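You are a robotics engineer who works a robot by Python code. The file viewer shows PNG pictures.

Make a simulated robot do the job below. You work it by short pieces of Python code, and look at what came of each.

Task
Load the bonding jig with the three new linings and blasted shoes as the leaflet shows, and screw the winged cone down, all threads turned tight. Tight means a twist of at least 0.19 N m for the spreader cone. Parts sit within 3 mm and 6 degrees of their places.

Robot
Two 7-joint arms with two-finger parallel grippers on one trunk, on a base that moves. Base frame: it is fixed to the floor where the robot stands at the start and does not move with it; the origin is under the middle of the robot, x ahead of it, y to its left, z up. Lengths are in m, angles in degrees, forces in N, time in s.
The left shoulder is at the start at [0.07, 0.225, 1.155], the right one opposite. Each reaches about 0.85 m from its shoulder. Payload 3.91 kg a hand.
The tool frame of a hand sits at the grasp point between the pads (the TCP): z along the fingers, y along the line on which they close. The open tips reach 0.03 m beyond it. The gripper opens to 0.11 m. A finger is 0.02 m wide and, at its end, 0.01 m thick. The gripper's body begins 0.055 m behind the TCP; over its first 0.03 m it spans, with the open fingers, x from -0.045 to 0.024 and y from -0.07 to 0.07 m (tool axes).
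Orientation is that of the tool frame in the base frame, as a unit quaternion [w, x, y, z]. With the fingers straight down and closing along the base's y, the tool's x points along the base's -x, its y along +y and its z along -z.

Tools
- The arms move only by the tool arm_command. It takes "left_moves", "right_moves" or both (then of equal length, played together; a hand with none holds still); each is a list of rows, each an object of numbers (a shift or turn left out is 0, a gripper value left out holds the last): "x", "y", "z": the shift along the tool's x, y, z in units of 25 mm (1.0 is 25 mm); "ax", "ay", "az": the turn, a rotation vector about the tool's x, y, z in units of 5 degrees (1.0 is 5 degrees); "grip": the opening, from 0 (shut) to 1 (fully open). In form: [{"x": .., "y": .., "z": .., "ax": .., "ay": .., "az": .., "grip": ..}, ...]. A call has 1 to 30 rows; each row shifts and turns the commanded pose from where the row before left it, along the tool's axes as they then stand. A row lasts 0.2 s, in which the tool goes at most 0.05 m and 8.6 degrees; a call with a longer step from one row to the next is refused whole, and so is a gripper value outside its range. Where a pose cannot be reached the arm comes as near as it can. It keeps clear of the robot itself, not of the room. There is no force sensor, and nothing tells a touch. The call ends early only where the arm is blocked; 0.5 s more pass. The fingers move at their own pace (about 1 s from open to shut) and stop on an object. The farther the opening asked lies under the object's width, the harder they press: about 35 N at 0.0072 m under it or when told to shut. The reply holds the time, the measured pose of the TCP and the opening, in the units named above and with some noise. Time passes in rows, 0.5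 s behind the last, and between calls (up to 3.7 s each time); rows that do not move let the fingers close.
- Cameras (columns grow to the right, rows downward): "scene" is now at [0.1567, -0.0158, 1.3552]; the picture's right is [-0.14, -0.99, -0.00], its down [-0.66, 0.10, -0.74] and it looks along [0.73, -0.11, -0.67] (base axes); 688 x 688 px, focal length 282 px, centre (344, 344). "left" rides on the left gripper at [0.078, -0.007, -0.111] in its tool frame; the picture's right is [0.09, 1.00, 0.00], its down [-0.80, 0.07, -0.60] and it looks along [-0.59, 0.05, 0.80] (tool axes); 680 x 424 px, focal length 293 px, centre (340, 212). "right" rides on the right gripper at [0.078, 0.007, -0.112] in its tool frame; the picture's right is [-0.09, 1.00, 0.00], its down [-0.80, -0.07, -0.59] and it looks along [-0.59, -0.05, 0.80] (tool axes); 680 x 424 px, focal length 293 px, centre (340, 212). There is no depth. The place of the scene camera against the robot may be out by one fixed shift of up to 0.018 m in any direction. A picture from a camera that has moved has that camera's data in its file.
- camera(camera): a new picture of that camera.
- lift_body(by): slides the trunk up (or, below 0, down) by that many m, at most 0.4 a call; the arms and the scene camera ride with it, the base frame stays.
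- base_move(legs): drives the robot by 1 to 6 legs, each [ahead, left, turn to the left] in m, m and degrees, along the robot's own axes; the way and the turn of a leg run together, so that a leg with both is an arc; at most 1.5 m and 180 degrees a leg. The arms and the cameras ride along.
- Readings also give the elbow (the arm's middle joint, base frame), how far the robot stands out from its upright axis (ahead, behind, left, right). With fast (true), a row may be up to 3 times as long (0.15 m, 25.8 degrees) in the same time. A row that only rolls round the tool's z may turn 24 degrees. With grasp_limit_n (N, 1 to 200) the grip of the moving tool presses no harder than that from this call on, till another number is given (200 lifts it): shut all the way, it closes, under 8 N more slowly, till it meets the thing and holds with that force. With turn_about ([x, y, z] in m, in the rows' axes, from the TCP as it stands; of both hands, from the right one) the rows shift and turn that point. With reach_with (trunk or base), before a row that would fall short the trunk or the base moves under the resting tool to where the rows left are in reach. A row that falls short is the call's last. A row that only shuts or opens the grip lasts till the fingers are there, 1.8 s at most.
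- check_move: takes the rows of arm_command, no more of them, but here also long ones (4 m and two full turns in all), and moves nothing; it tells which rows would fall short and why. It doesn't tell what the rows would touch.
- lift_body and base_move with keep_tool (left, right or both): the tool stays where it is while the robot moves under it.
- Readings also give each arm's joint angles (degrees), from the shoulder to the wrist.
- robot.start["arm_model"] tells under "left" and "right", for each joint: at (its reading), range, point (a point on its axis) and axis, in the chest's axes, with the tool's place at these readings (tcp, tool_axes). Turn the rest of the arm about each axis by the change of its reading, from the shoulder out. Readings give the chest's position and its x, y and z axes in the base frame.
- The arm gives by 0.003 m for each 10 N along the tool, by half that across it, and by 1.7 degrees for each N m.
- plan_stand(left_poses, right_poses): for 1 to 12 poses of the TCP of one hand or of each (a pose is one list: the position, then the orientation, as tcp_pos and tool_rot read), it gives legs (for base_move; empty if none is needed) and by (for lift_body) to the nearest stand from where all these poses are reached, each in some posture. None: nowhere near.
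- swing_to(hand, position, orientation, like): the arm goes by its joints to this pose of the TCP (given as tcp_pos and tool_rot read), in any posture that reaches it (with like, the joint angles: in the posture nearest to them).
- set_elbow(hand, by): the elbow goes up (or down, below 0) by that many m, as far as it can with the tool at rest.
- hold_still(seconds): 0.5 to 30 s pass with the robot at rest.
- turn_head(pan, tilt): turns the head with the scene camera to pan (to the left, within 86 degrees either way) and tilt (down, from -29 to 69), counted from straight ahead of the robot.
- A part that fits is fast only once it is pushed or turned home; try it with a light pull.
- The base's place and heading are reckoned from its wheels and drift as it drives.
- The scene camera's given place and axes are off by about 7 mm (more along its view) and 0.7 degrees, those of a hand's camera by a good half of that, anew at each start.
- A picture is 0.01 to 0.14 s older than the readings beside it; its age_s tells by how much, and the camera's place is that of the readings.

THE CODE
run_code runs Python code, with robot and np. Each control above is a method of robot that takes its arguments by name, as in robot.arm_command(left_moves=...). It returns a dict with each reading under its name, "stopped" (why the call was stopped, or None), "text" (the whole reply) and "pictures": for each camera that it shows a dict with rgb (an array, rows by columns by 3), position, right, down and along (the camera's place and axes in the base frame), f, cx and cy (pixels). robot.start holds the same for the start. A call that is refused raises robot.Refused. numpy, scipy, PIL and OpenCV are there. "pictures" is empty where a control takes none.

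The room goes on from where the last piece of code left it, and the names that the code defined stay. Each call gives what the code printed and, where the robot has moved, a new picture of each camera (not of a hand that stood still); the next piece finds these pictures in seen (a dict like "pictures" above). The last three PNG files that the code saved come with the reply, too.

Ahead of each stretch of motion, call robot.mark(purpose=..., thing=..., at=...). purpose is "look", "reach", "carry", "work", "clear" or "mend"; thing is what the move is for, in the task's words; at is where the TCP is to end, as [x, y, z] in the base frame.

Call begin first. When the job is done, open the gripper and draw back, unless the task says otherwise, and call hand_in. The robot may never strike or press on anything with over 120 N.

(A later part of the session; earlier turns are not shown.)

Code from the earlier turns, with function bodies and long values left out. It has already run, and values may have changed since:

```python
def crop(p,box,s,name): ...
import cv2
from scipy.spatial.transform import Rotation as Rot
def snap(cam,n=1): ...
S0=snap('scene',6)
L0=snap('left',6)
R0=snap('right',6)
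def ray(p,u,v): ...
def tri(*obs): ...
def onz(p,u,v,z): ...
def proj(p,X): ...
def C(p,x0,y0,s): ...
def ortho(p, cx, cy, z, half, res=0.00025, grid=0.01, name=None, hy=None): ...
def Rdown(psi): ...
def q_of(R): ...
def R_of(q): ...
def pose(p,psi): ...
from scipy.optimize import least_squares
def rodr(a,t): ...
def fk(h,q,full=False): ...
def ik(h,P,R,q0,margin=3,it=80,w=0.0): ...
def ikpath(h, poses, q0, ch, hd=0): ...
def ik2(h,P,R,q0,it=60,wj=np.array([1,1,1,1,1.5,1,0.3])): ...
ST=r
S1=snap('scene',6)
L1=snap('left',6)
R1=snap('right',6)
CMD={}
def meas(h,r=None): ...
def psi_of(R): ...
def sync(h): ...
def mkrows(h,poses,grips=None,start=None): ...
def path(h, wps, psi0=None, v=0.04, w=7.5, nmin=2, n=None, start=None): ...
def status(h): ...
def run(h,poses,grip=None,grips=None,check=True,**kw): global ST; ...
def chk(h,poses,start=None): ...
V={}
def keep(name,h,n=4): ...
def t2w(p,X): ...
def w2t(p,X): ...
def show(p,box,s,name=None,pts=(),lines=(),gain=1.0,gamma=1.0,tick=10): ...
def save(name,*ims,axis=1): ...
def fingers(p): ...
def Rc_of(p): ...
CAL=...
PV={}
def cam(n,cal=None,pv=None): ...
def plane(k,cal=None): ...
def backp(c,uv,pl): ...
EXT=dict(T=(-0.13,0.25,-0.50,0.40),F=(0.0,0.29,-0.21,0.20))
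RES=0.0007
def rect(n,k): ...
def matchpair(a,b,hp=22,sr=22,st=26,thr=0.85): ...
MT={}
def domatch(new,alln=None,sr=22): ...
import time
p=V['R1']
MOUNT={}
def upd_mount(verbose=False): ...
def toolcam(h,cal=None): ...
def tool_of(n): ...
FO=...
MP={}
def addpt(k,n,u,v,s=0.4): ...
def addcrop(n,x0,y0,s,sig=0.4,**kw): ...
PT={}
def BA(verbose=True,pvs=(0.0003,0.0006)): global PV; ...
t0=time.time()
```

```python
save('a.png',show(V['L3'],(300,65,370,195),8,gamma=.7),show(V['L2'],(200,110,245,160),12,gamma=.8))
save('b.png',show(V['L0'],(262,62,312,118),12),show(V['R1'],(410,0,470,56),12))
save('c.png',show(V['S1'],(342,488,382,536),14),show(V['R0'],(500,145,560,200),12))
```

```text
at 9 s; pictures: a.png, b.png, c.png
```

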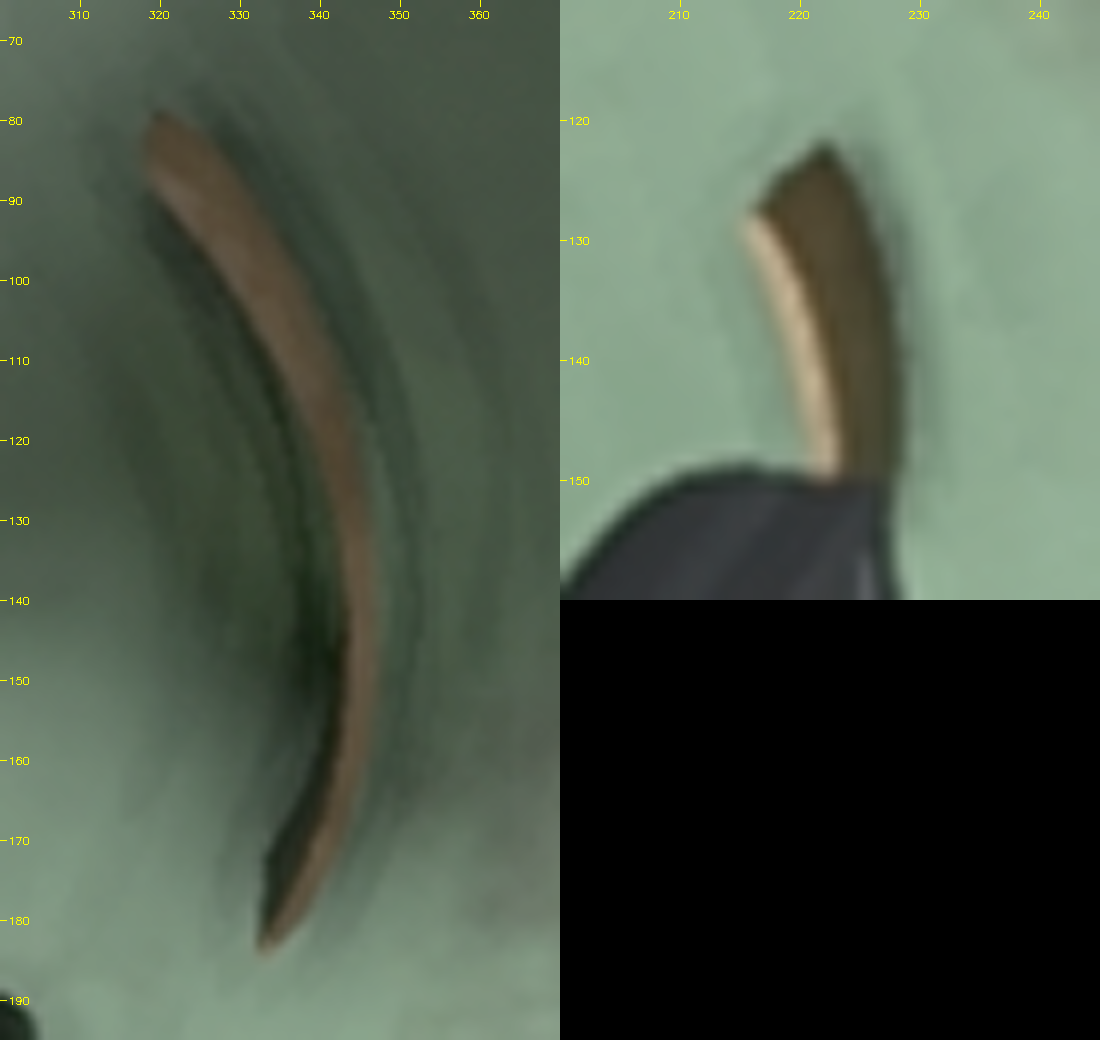

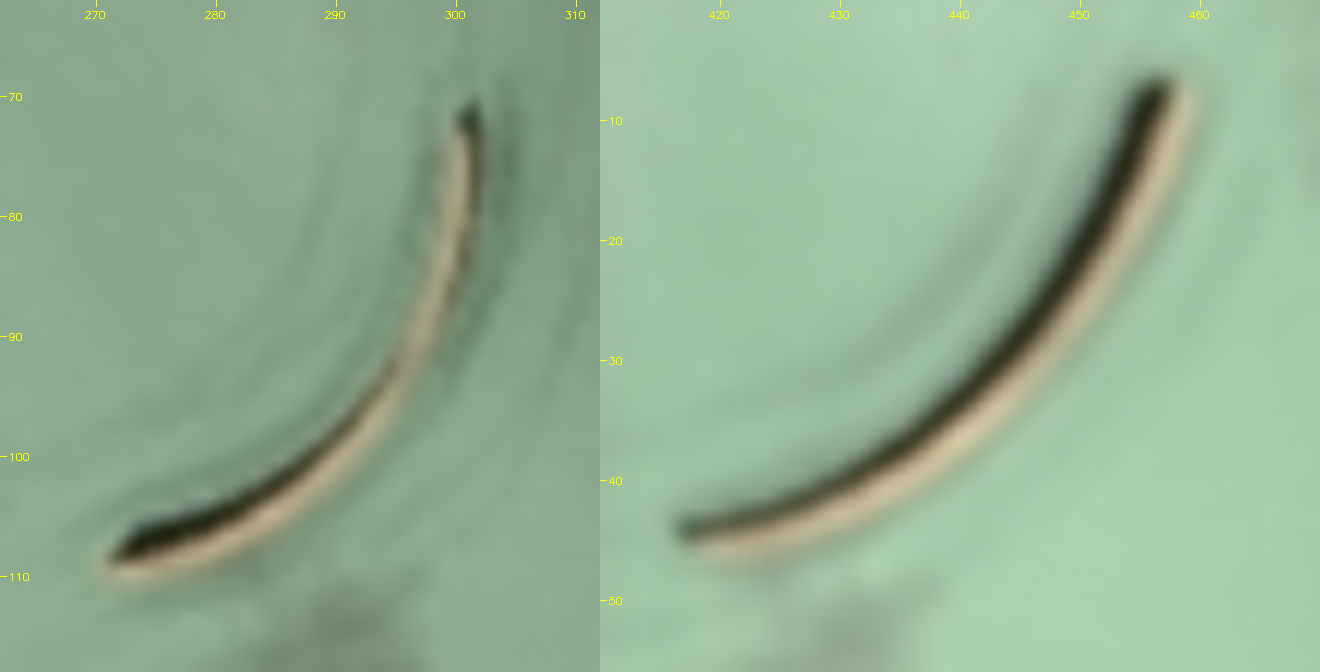

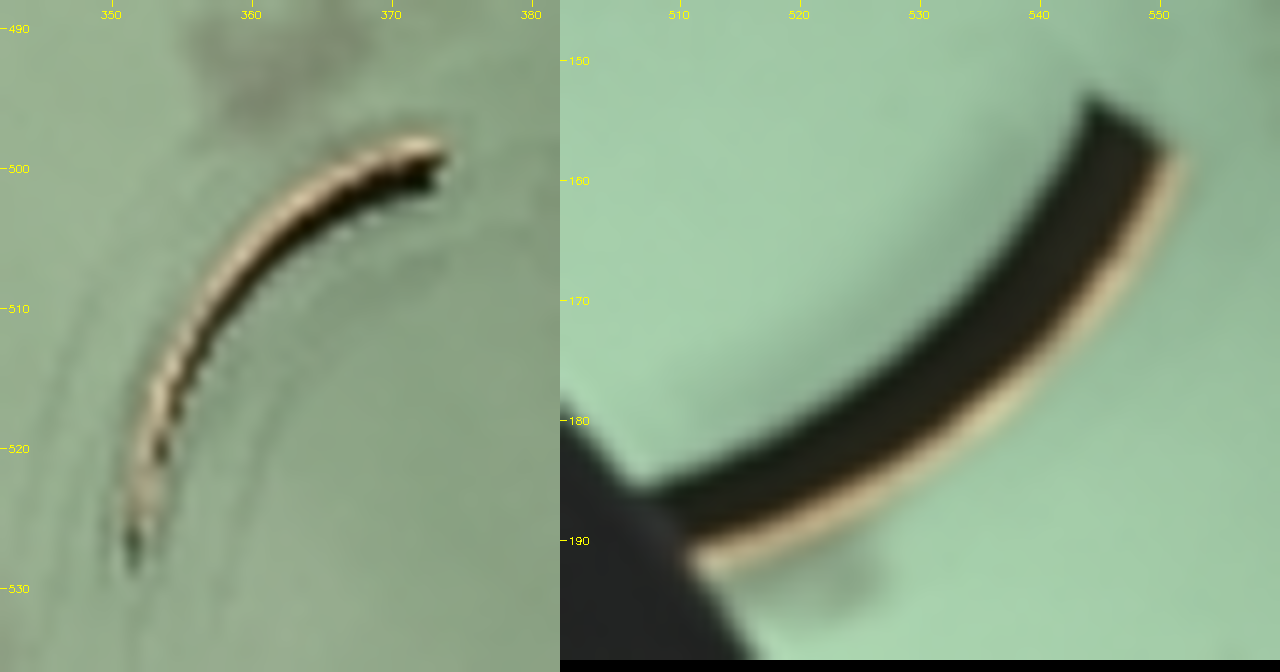

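```python
def arc(c,R,a0,a1,z,n=40):
    t=np.radians(np.linspace(a0,a1,n));return np.stack([c[0]+R*np.cos(t),c[1]+R*np.sin(t),np.full(n,z)],1)
def dist_poly(pts,L):
    pts=np.atleast_2d(pts);A=L[:-1];D=L[1:]-A;o=[]
    for p in pts:
        t=np.clip(((p-A)*D).sum(1)/(D*D).sum(1),0,1);E=p-(A+t[:,None]*D);i=np.argmin((E*E).sum(1))
        o.append((D[i,0]*E[i,1]-D[i,1]*E[i,0])/np.linalg.norm(D[i]))
    return np.array(o)
ends=[('L3',1,1,319.3,86.6),('L3',1,0,320.3,79.3),('L2',1,1,216,128),('L2',1,0,222,122.2),('L0',1,1,300.5,73),('R1',1,1,458.5,7.2),('R0',1,1,551,157.5),('R0',1,0,544.5,152.8),
 ('L3',-1,1,333.2,183.7),('L3',-1,0,334,171),('L0',-1,1,271.3,109.5),('R1',-1,1,419,45.8),('S1',-1,1,373.6,498.5)]
cl=dict(L3=[(345.2,150),(342.3,170),(344.2,135),(330,101.5)],L2=[(220.3,140),(222.3,149)],L0=[(289,100.7),(297.7,88),(280,107.2)],R1=[(440,36.3),(450,25)],R0=[(530,183),(540,174.7),(520,188.8)],S1=[(360,505.2),(353.5,516)])
cs={n:cam(n) for n in V}
def f(x):
    cx,cy,n,Rm,al,zb,zt=x;r=[]
    for v,s,top,u,w in ends: r+=list(proj(cs[v],arc((cx,cy),Rm,n+s*al,0,zt if top else zb,1)[0])-[u,w])
    for v,p in cl.items(): r+=list(dist_poly(np.array(p),proj(cs[v],arc((cx,cy),Rm,n-al,n+al,zt))))
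    return np.array(r)
s=least_squares(f,[.51,.005,40,.055,40,.819,.835],x_scale=[.001,.001,1,.001,1,.001,.001]);print(s.x,s.fun.round(1))
LIN1=s.x
def lin_lines(c,cen,n,zb,Rm=None,al=None,h=None,t=0.0024,T=None):
    Rm=Rm or LRM;al=al or LAL;h=h or LH;T=T or (lambda x:x)
    to=arc(cen,Rm+t/2,n-al,n+al,zb+h);ti=arc(cen,Rm-t/2,n-al,n+al,zb+h);bo=arc(cen,Rm+t/2,n-al,n+al,zb);bi=arc(cen,Rm-t/2,n-al,n+al,zb)
    return [proj(c,T(np.vstack([to,ti[::-1],to[:1]]))),(proj(c,T(np.vstack([bo,bi[::-1],bo[:1]]))),(0,255,255))]
LRM,LAL,LH=s.x[3],s.x[4],s.x[6]-s.x[5]
save('a.png',show(V['L3'],(300,65,370,195),8,gamma=.7,lines=lin_lines(cs['L3'],s.x[:2],s.x[2],s.x[5])),show(V['L2'],(200,110,245,160),12,gamma=.8,lines=lin_lines(cs['L2'],s.x[:2],s.x[2],s.x[5])))
ortho(cs['L2'],0.518,0.2045,0.848,0.075,res=0.00013,name='b.png')
```

```text
[ 0.5107  0.0025 51.7751  0.055  38.8689  0.8185  0.8369] [-0.7 -0.3 -0.1  0.3  0.1  0.5  0.2 -0.4 -0.3  0.4  0.2  0.3  0.1  0.6 -0.6 -0.2  0.5 -0.2  0.1  0.7 -0.   0.3  0.  -0.1 -0.1 -0.3  0.1  1.3 -0.2
 -0.9 -0.1  0.3 -0.4  0.  -0.1 -0.  -0.3 -0.2 -0.2  0.2  0.3  0.4]
at 9 s; pictures: a.png, b.png
```

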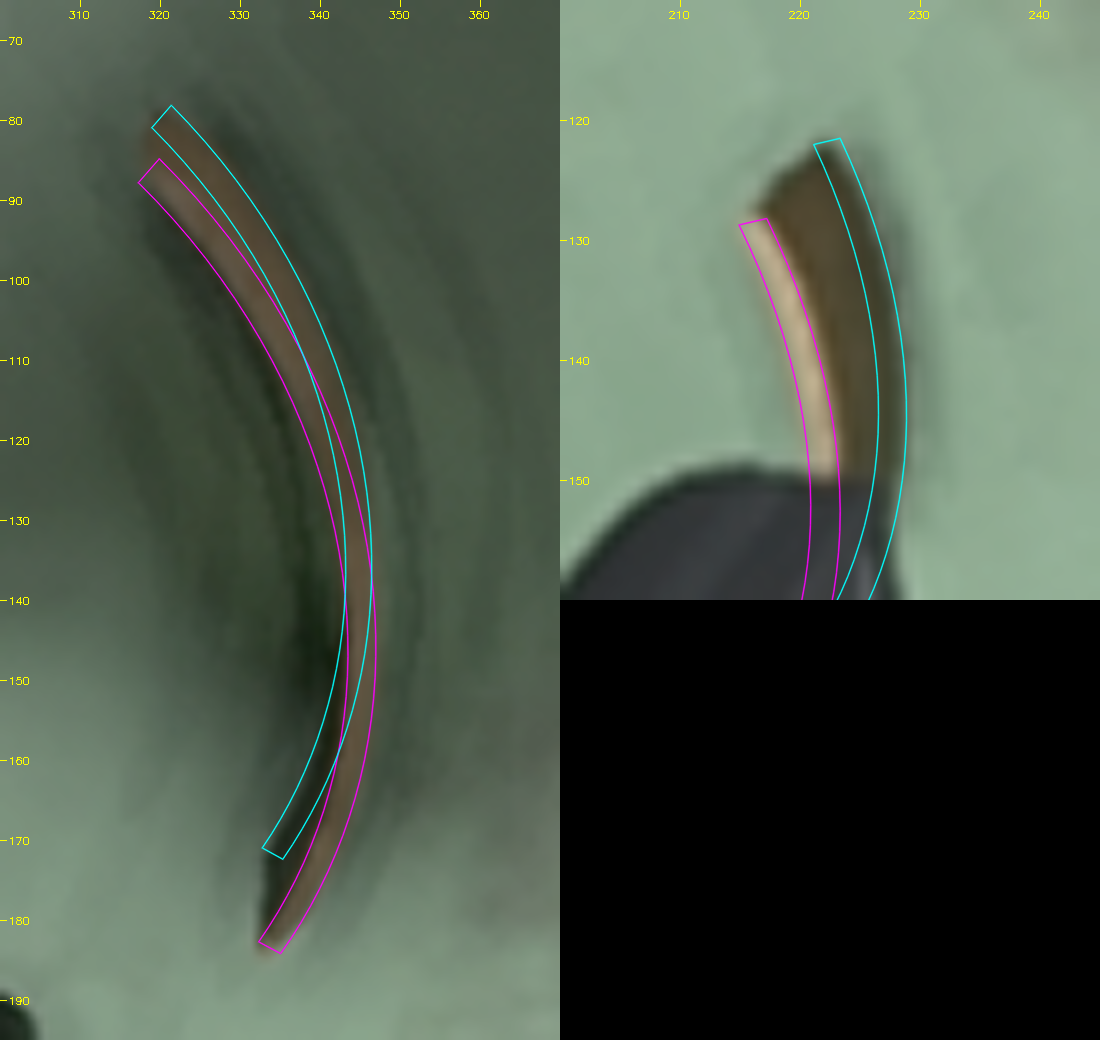

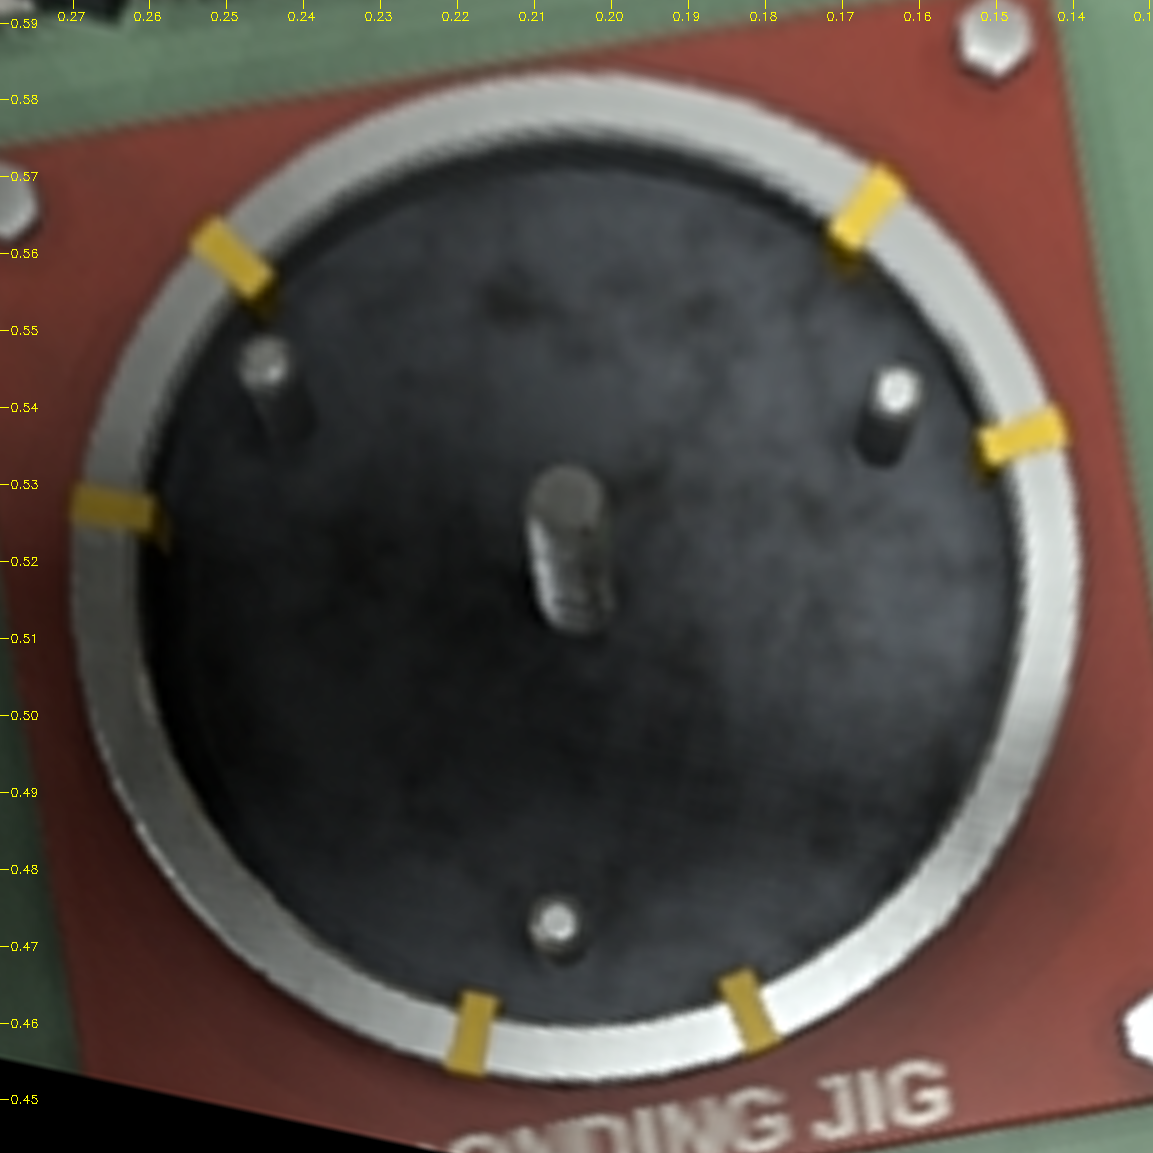

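```python
p=snap('left',1);print(p['position']-V['L3']['position'],p['age_s'],V['L3']['age_s'])
print(tool_of('L3')[0],CMD['left'][0],tool_of('L2')[0])
print(ST['text'])
```

```text
[0. 0. 0.] 0.023 0.023
[0.5408 0.0407 0.9169] [0.543 0.038 0.915] [0.5098 0.1753 1.0007]
t: 9.3
left_tcp_pos: [0.5407, 0.0403, 0.9161]
left_tool_rot: [-0.001, 0.423, 0.906, 0.001]
left_width: 0.0444
left_joint angles: [105.1, -10.9, -123.7, 96.9, -52.3, 10.5, 134.5]
left_elbow: [0.4875, 0.2686, 1.3511]
right_tcp_pos: [0.5928, -0.1088, 1.2461]
right_tool_rot: [-0.001, -0.107, 0.994, 0.001]
right_width: 0.11
right_joint angles: [-8.2, 139.2, 37.1, 122.0, -74.8, 51.3, 150.0]
right_elbow: [0.3803, -0.3272, 1.5146]
left joints allow a turn about the tool's z of: [70.0, -50.0]
trunk travel left (down, up): [-0.78, 0.16]
robot x, y, heading: [0.1742, 0.0442, 12.4]
stands out: [0.425, 0.265, 0.287, 0.492]
chest position: [0.1812, 0.0451, 1.2843]
chest axes: [[0.9767, 0.2145, -0.0034], [-0.2145, 0.9767, 0.0016], [0.0036, -0.0008, 1.0]]
head pan, tilt: [-8.2, 42.0]
at 9 s; pictures: none, as the robot has not moved
```

```python
def best(h,n=None):
    P,R=meas(h)
    if n is not None:
        P2,R2=tool_of(n);P=(P+P2)/2;R=Rot.from_matrix([R,R2]).mean().as_matrix()
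    return P,R
def uv2(a): return np.array([np.cos(np.radians(a)),np.sin(np.radians(a))])
CMD['left']=best('left','L3')
g=np.r_[LIN1[:2]+0.0545*uv2(LIN1[2]),0.860];print(g)
run('left',path('left',[(g+[0,0,.018],LIN1[2]+90),(g,LIN1[2]+90)],v=0.025),grip=0.18)
keep('L4','left');c=cam('L4');print(tool_of('L4')[0])
show(V['L4'],(270,90,410,260),6,'a.png',gamma=.7,lines=lin_lines(c,LIN1[:2],LIN1[2],LIN1[5]))
```

```text
[0.5444 0.0453 0.86  ]
left pos [0.5471 0.0443 0.8605] psi 142.08 err mm [ 2.7 -1.   0.5] rot err [-0.07  0.15  0.3 ] w 0.0204 q [91.7, -9.3, -123.0, 88.7, -56.6, 2.2, 137.9] t 10.6
[0.5466 0.0439 0.8597]
at 11 s; pictures: scene, left, a.png
```

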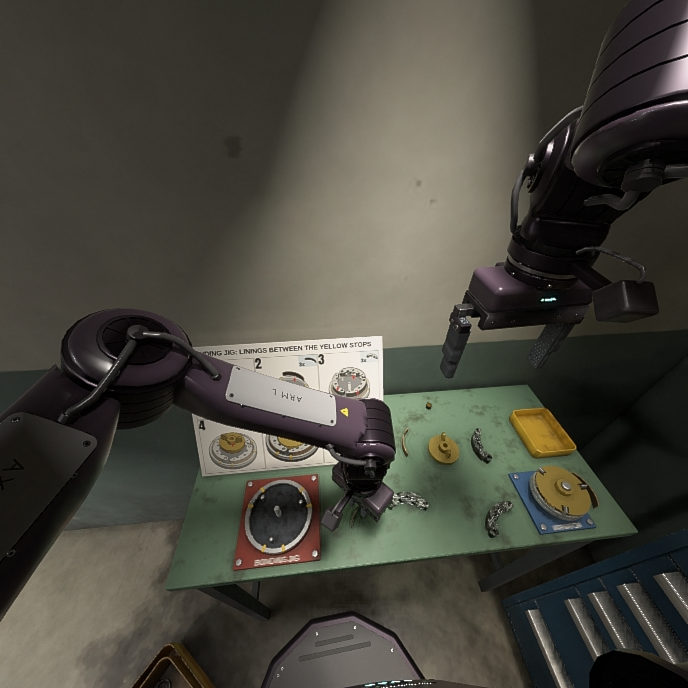

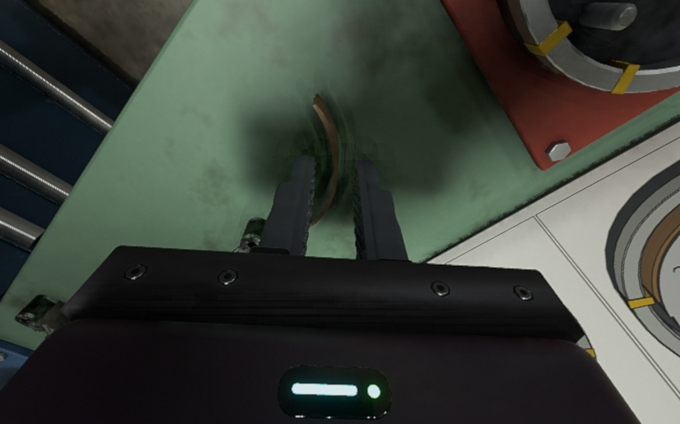

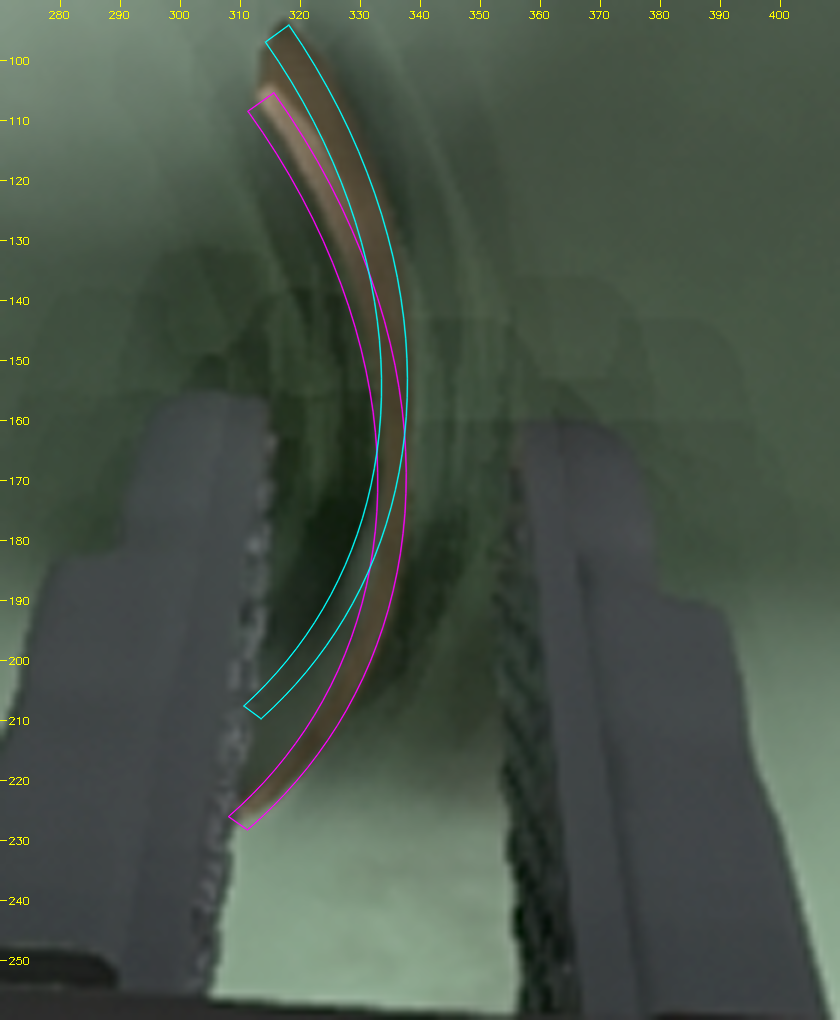

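```python
def shift(h,d,dpsi=0):
    P,R=CMD[h];return (P+np.asarray(d,float),rodr([0,0,1],np.radians(dpsi))@R)
def gripto(h,g,pre=(),**kw):
    poses=list(pre)+[CMD[h] if not len(pre) else pre[-1]]
    return run(h,poses,grips=[None]*(len(poses)-1)+[g],**kw)
P,R=best('left','L4')
gripto('left',0.0,pre=[shift('left',g-P)],grasp_limit_n=20)
keep('L5','left');c=cam('L5');print(tool_of('L5')[0])
show(V['L5'],(270,90,410,260),6,'a.png',gamma=.7,lines=lin_lines(c,LIN1[:2],LIN1[2],LIN1[5]))
```

```text
left pos [0.5437 0.0447 0.8591] psi 141.83 err mm [ 1.8 -1.7 -0.8] rot err [-0.36  0.    0.05] w 0.0017 q [91.6, -8.8, -122.9, 89.6, -56.4, 1.7, 138.0] t 12.5
[0.5429 0.0452 0.8591]
at 13 s; pictures: scene, left, a.png
```

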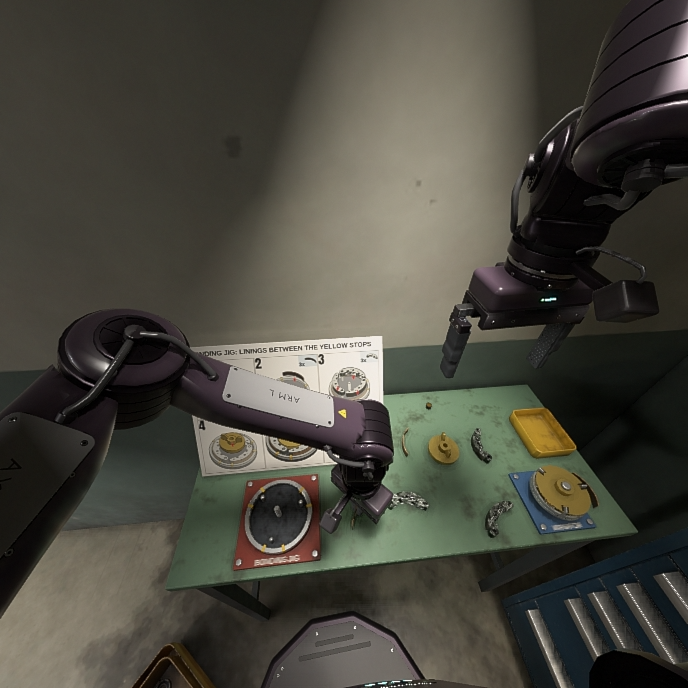

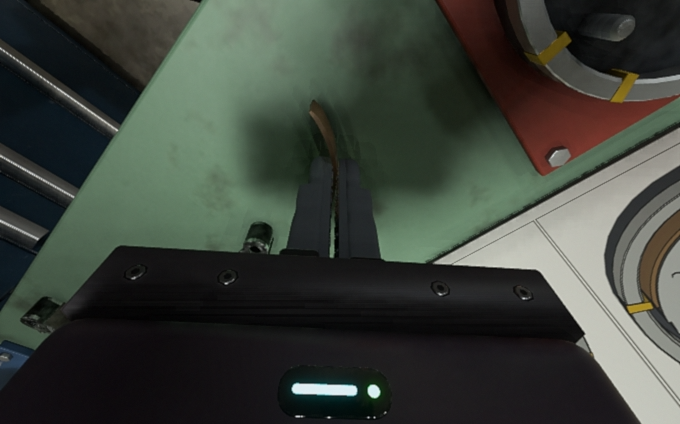

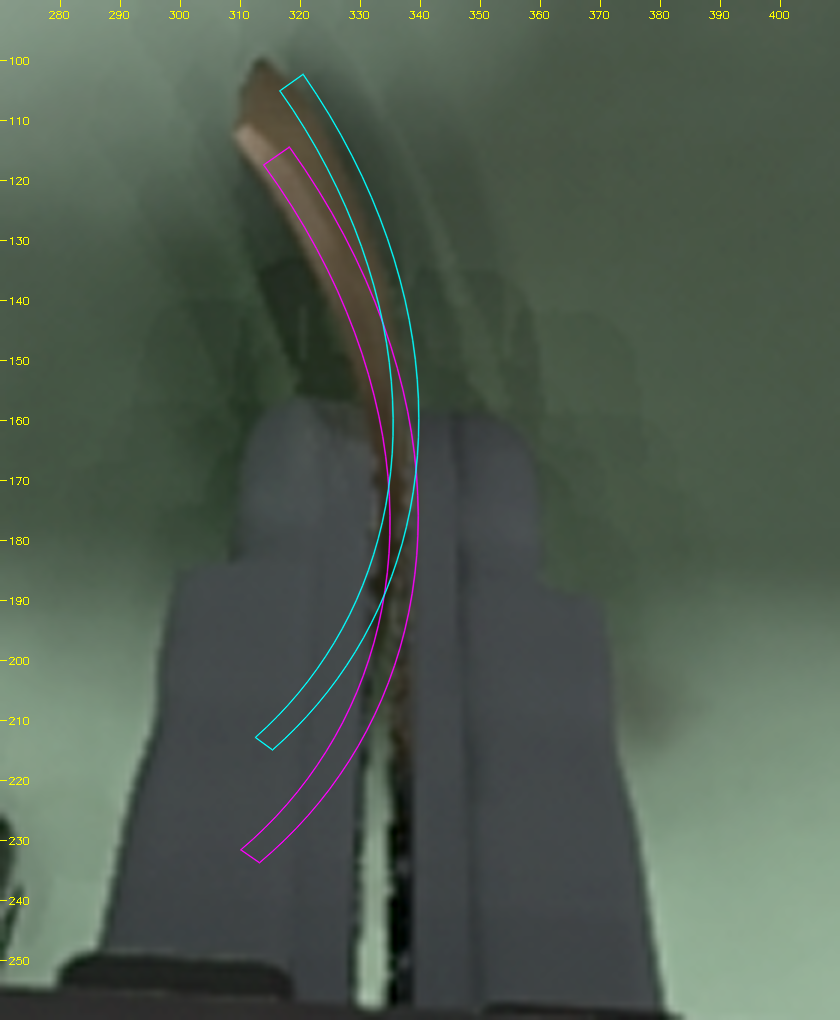

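```python
robot.mark(purpose='carry',thing='first new lining',at=[0.572,0.209,0.88])
CMD['left']=(best('left','L5')[0],CMD['left'][1])
P=CMD['left'][0]
run('left',path('left',[(P+[0.002,0.008,.045],138),([.566,.17,.92],103),([.5705,.2087,.903],94.5)],v=0.035))
keep('L6','left');c=cam('L6');print(tool_of('L6')[0])
show(V['L6'],(150,50,430,270),5,'a.png',gamma=.7)
show(V['L5'],(500,0,680,180),6,'b.png',gamma=.7)
```

```text
left pos [0.569  0.2095 0.9027] psi 95.11 err mm [-1.5  0.8 -0.3] rot err [-0.32 -0.01  0.61] w 0.0022 q [103.9, 16.8, -130.3, 104.9, -51.6, 4.0, 77.3] t 14.8
[0.5686 0.2099 0.9002]
at 15 s; pictures: scene, left, a.png, b.png
```

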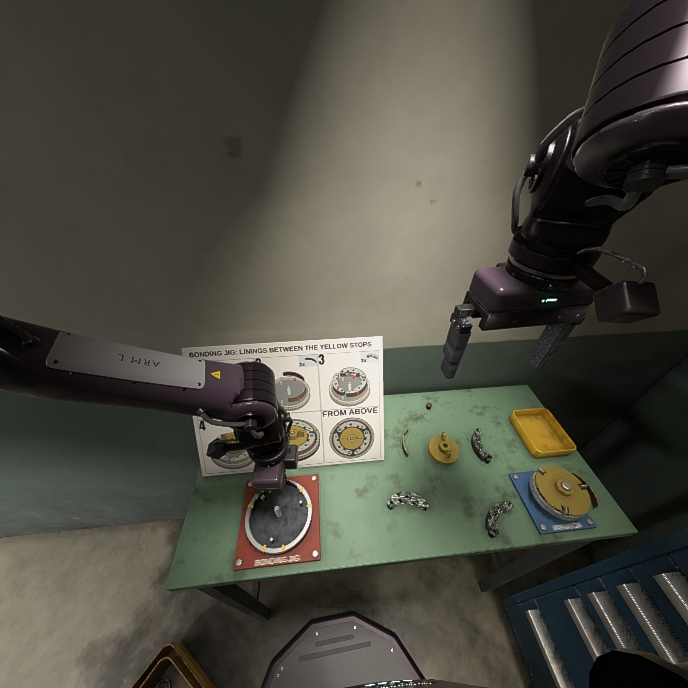

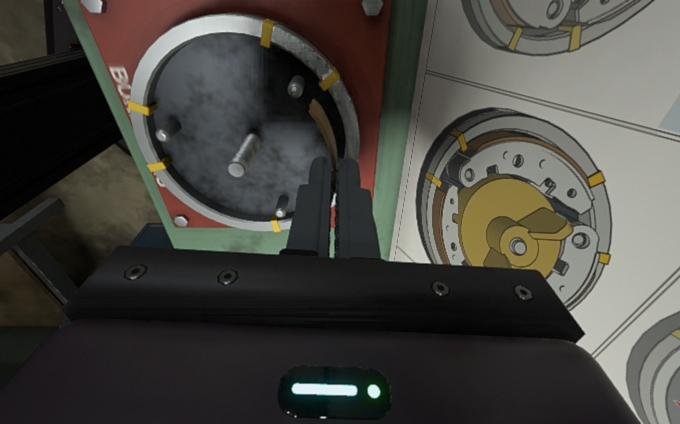

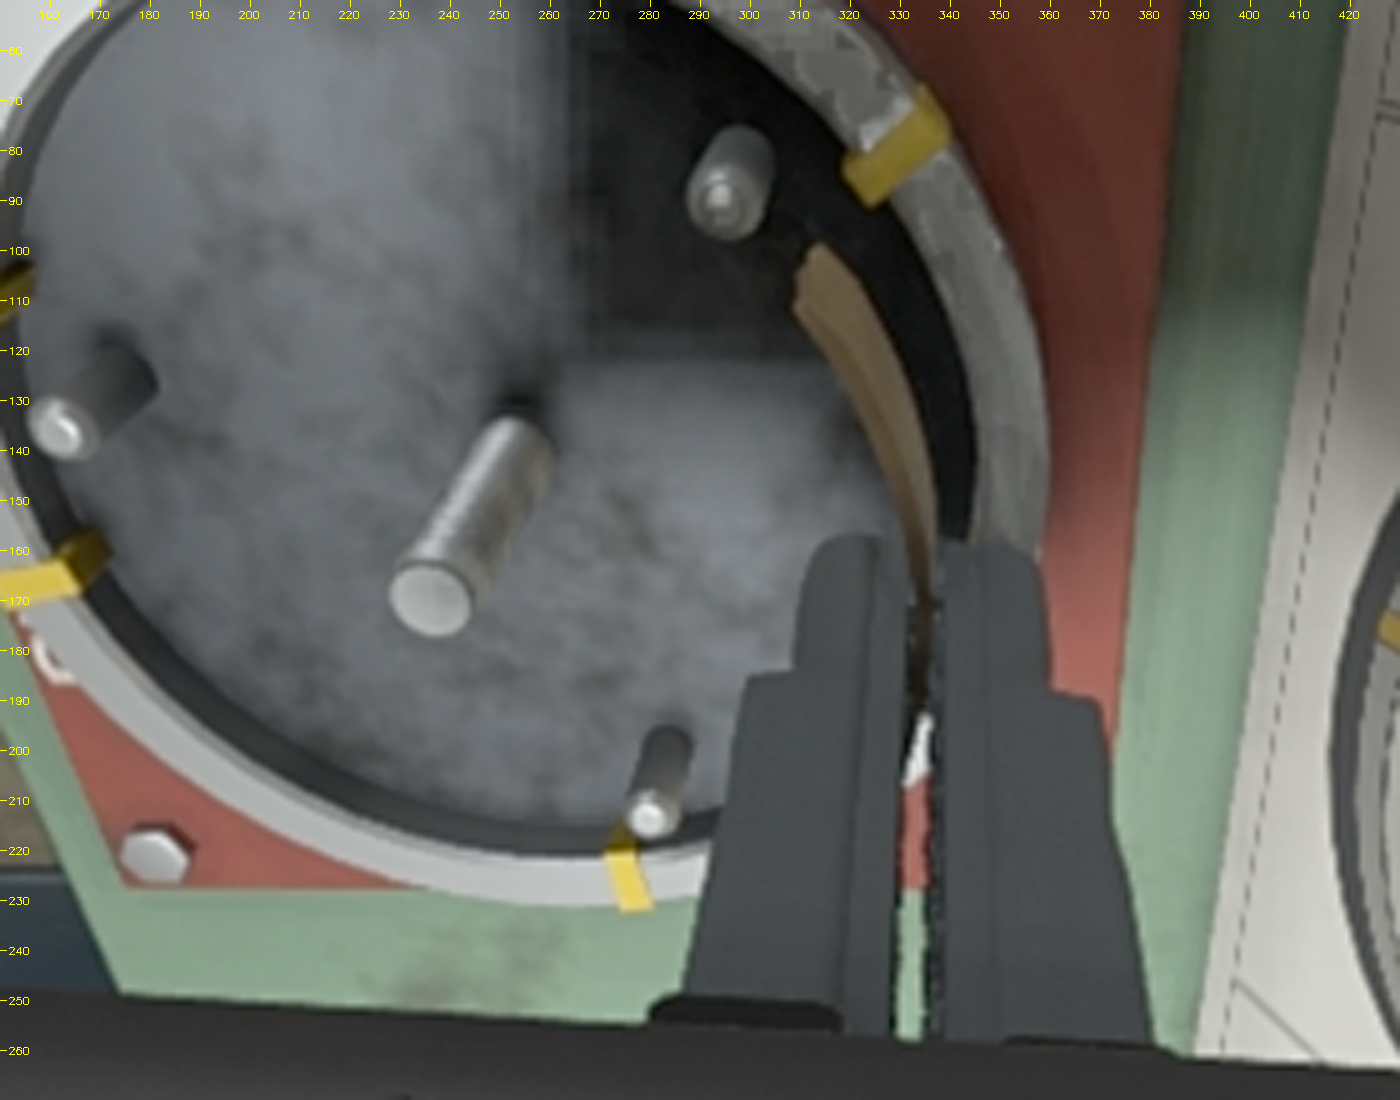

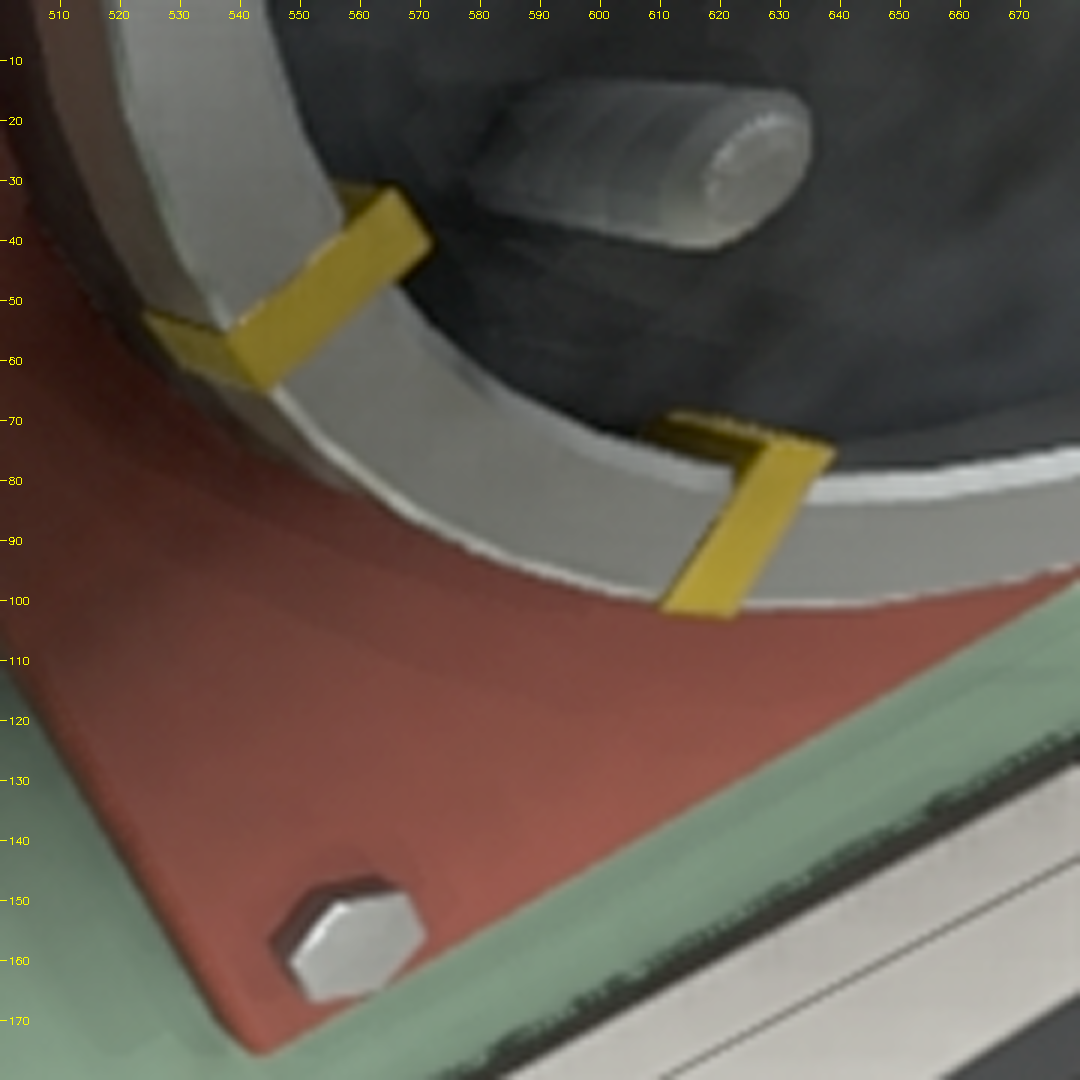

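```python
show(V['L6'],(60,0,400,130),4.5,'a.png',gamma=.8)
show(V['L4'],(500,0,680,180),6,'b.png',gamma=.7)
show(V['L6'],(400,80,640,290),5,'c.png',gamma=.9)
```

```text
at 15 s; pictures: a.png, b.png, c.png
```

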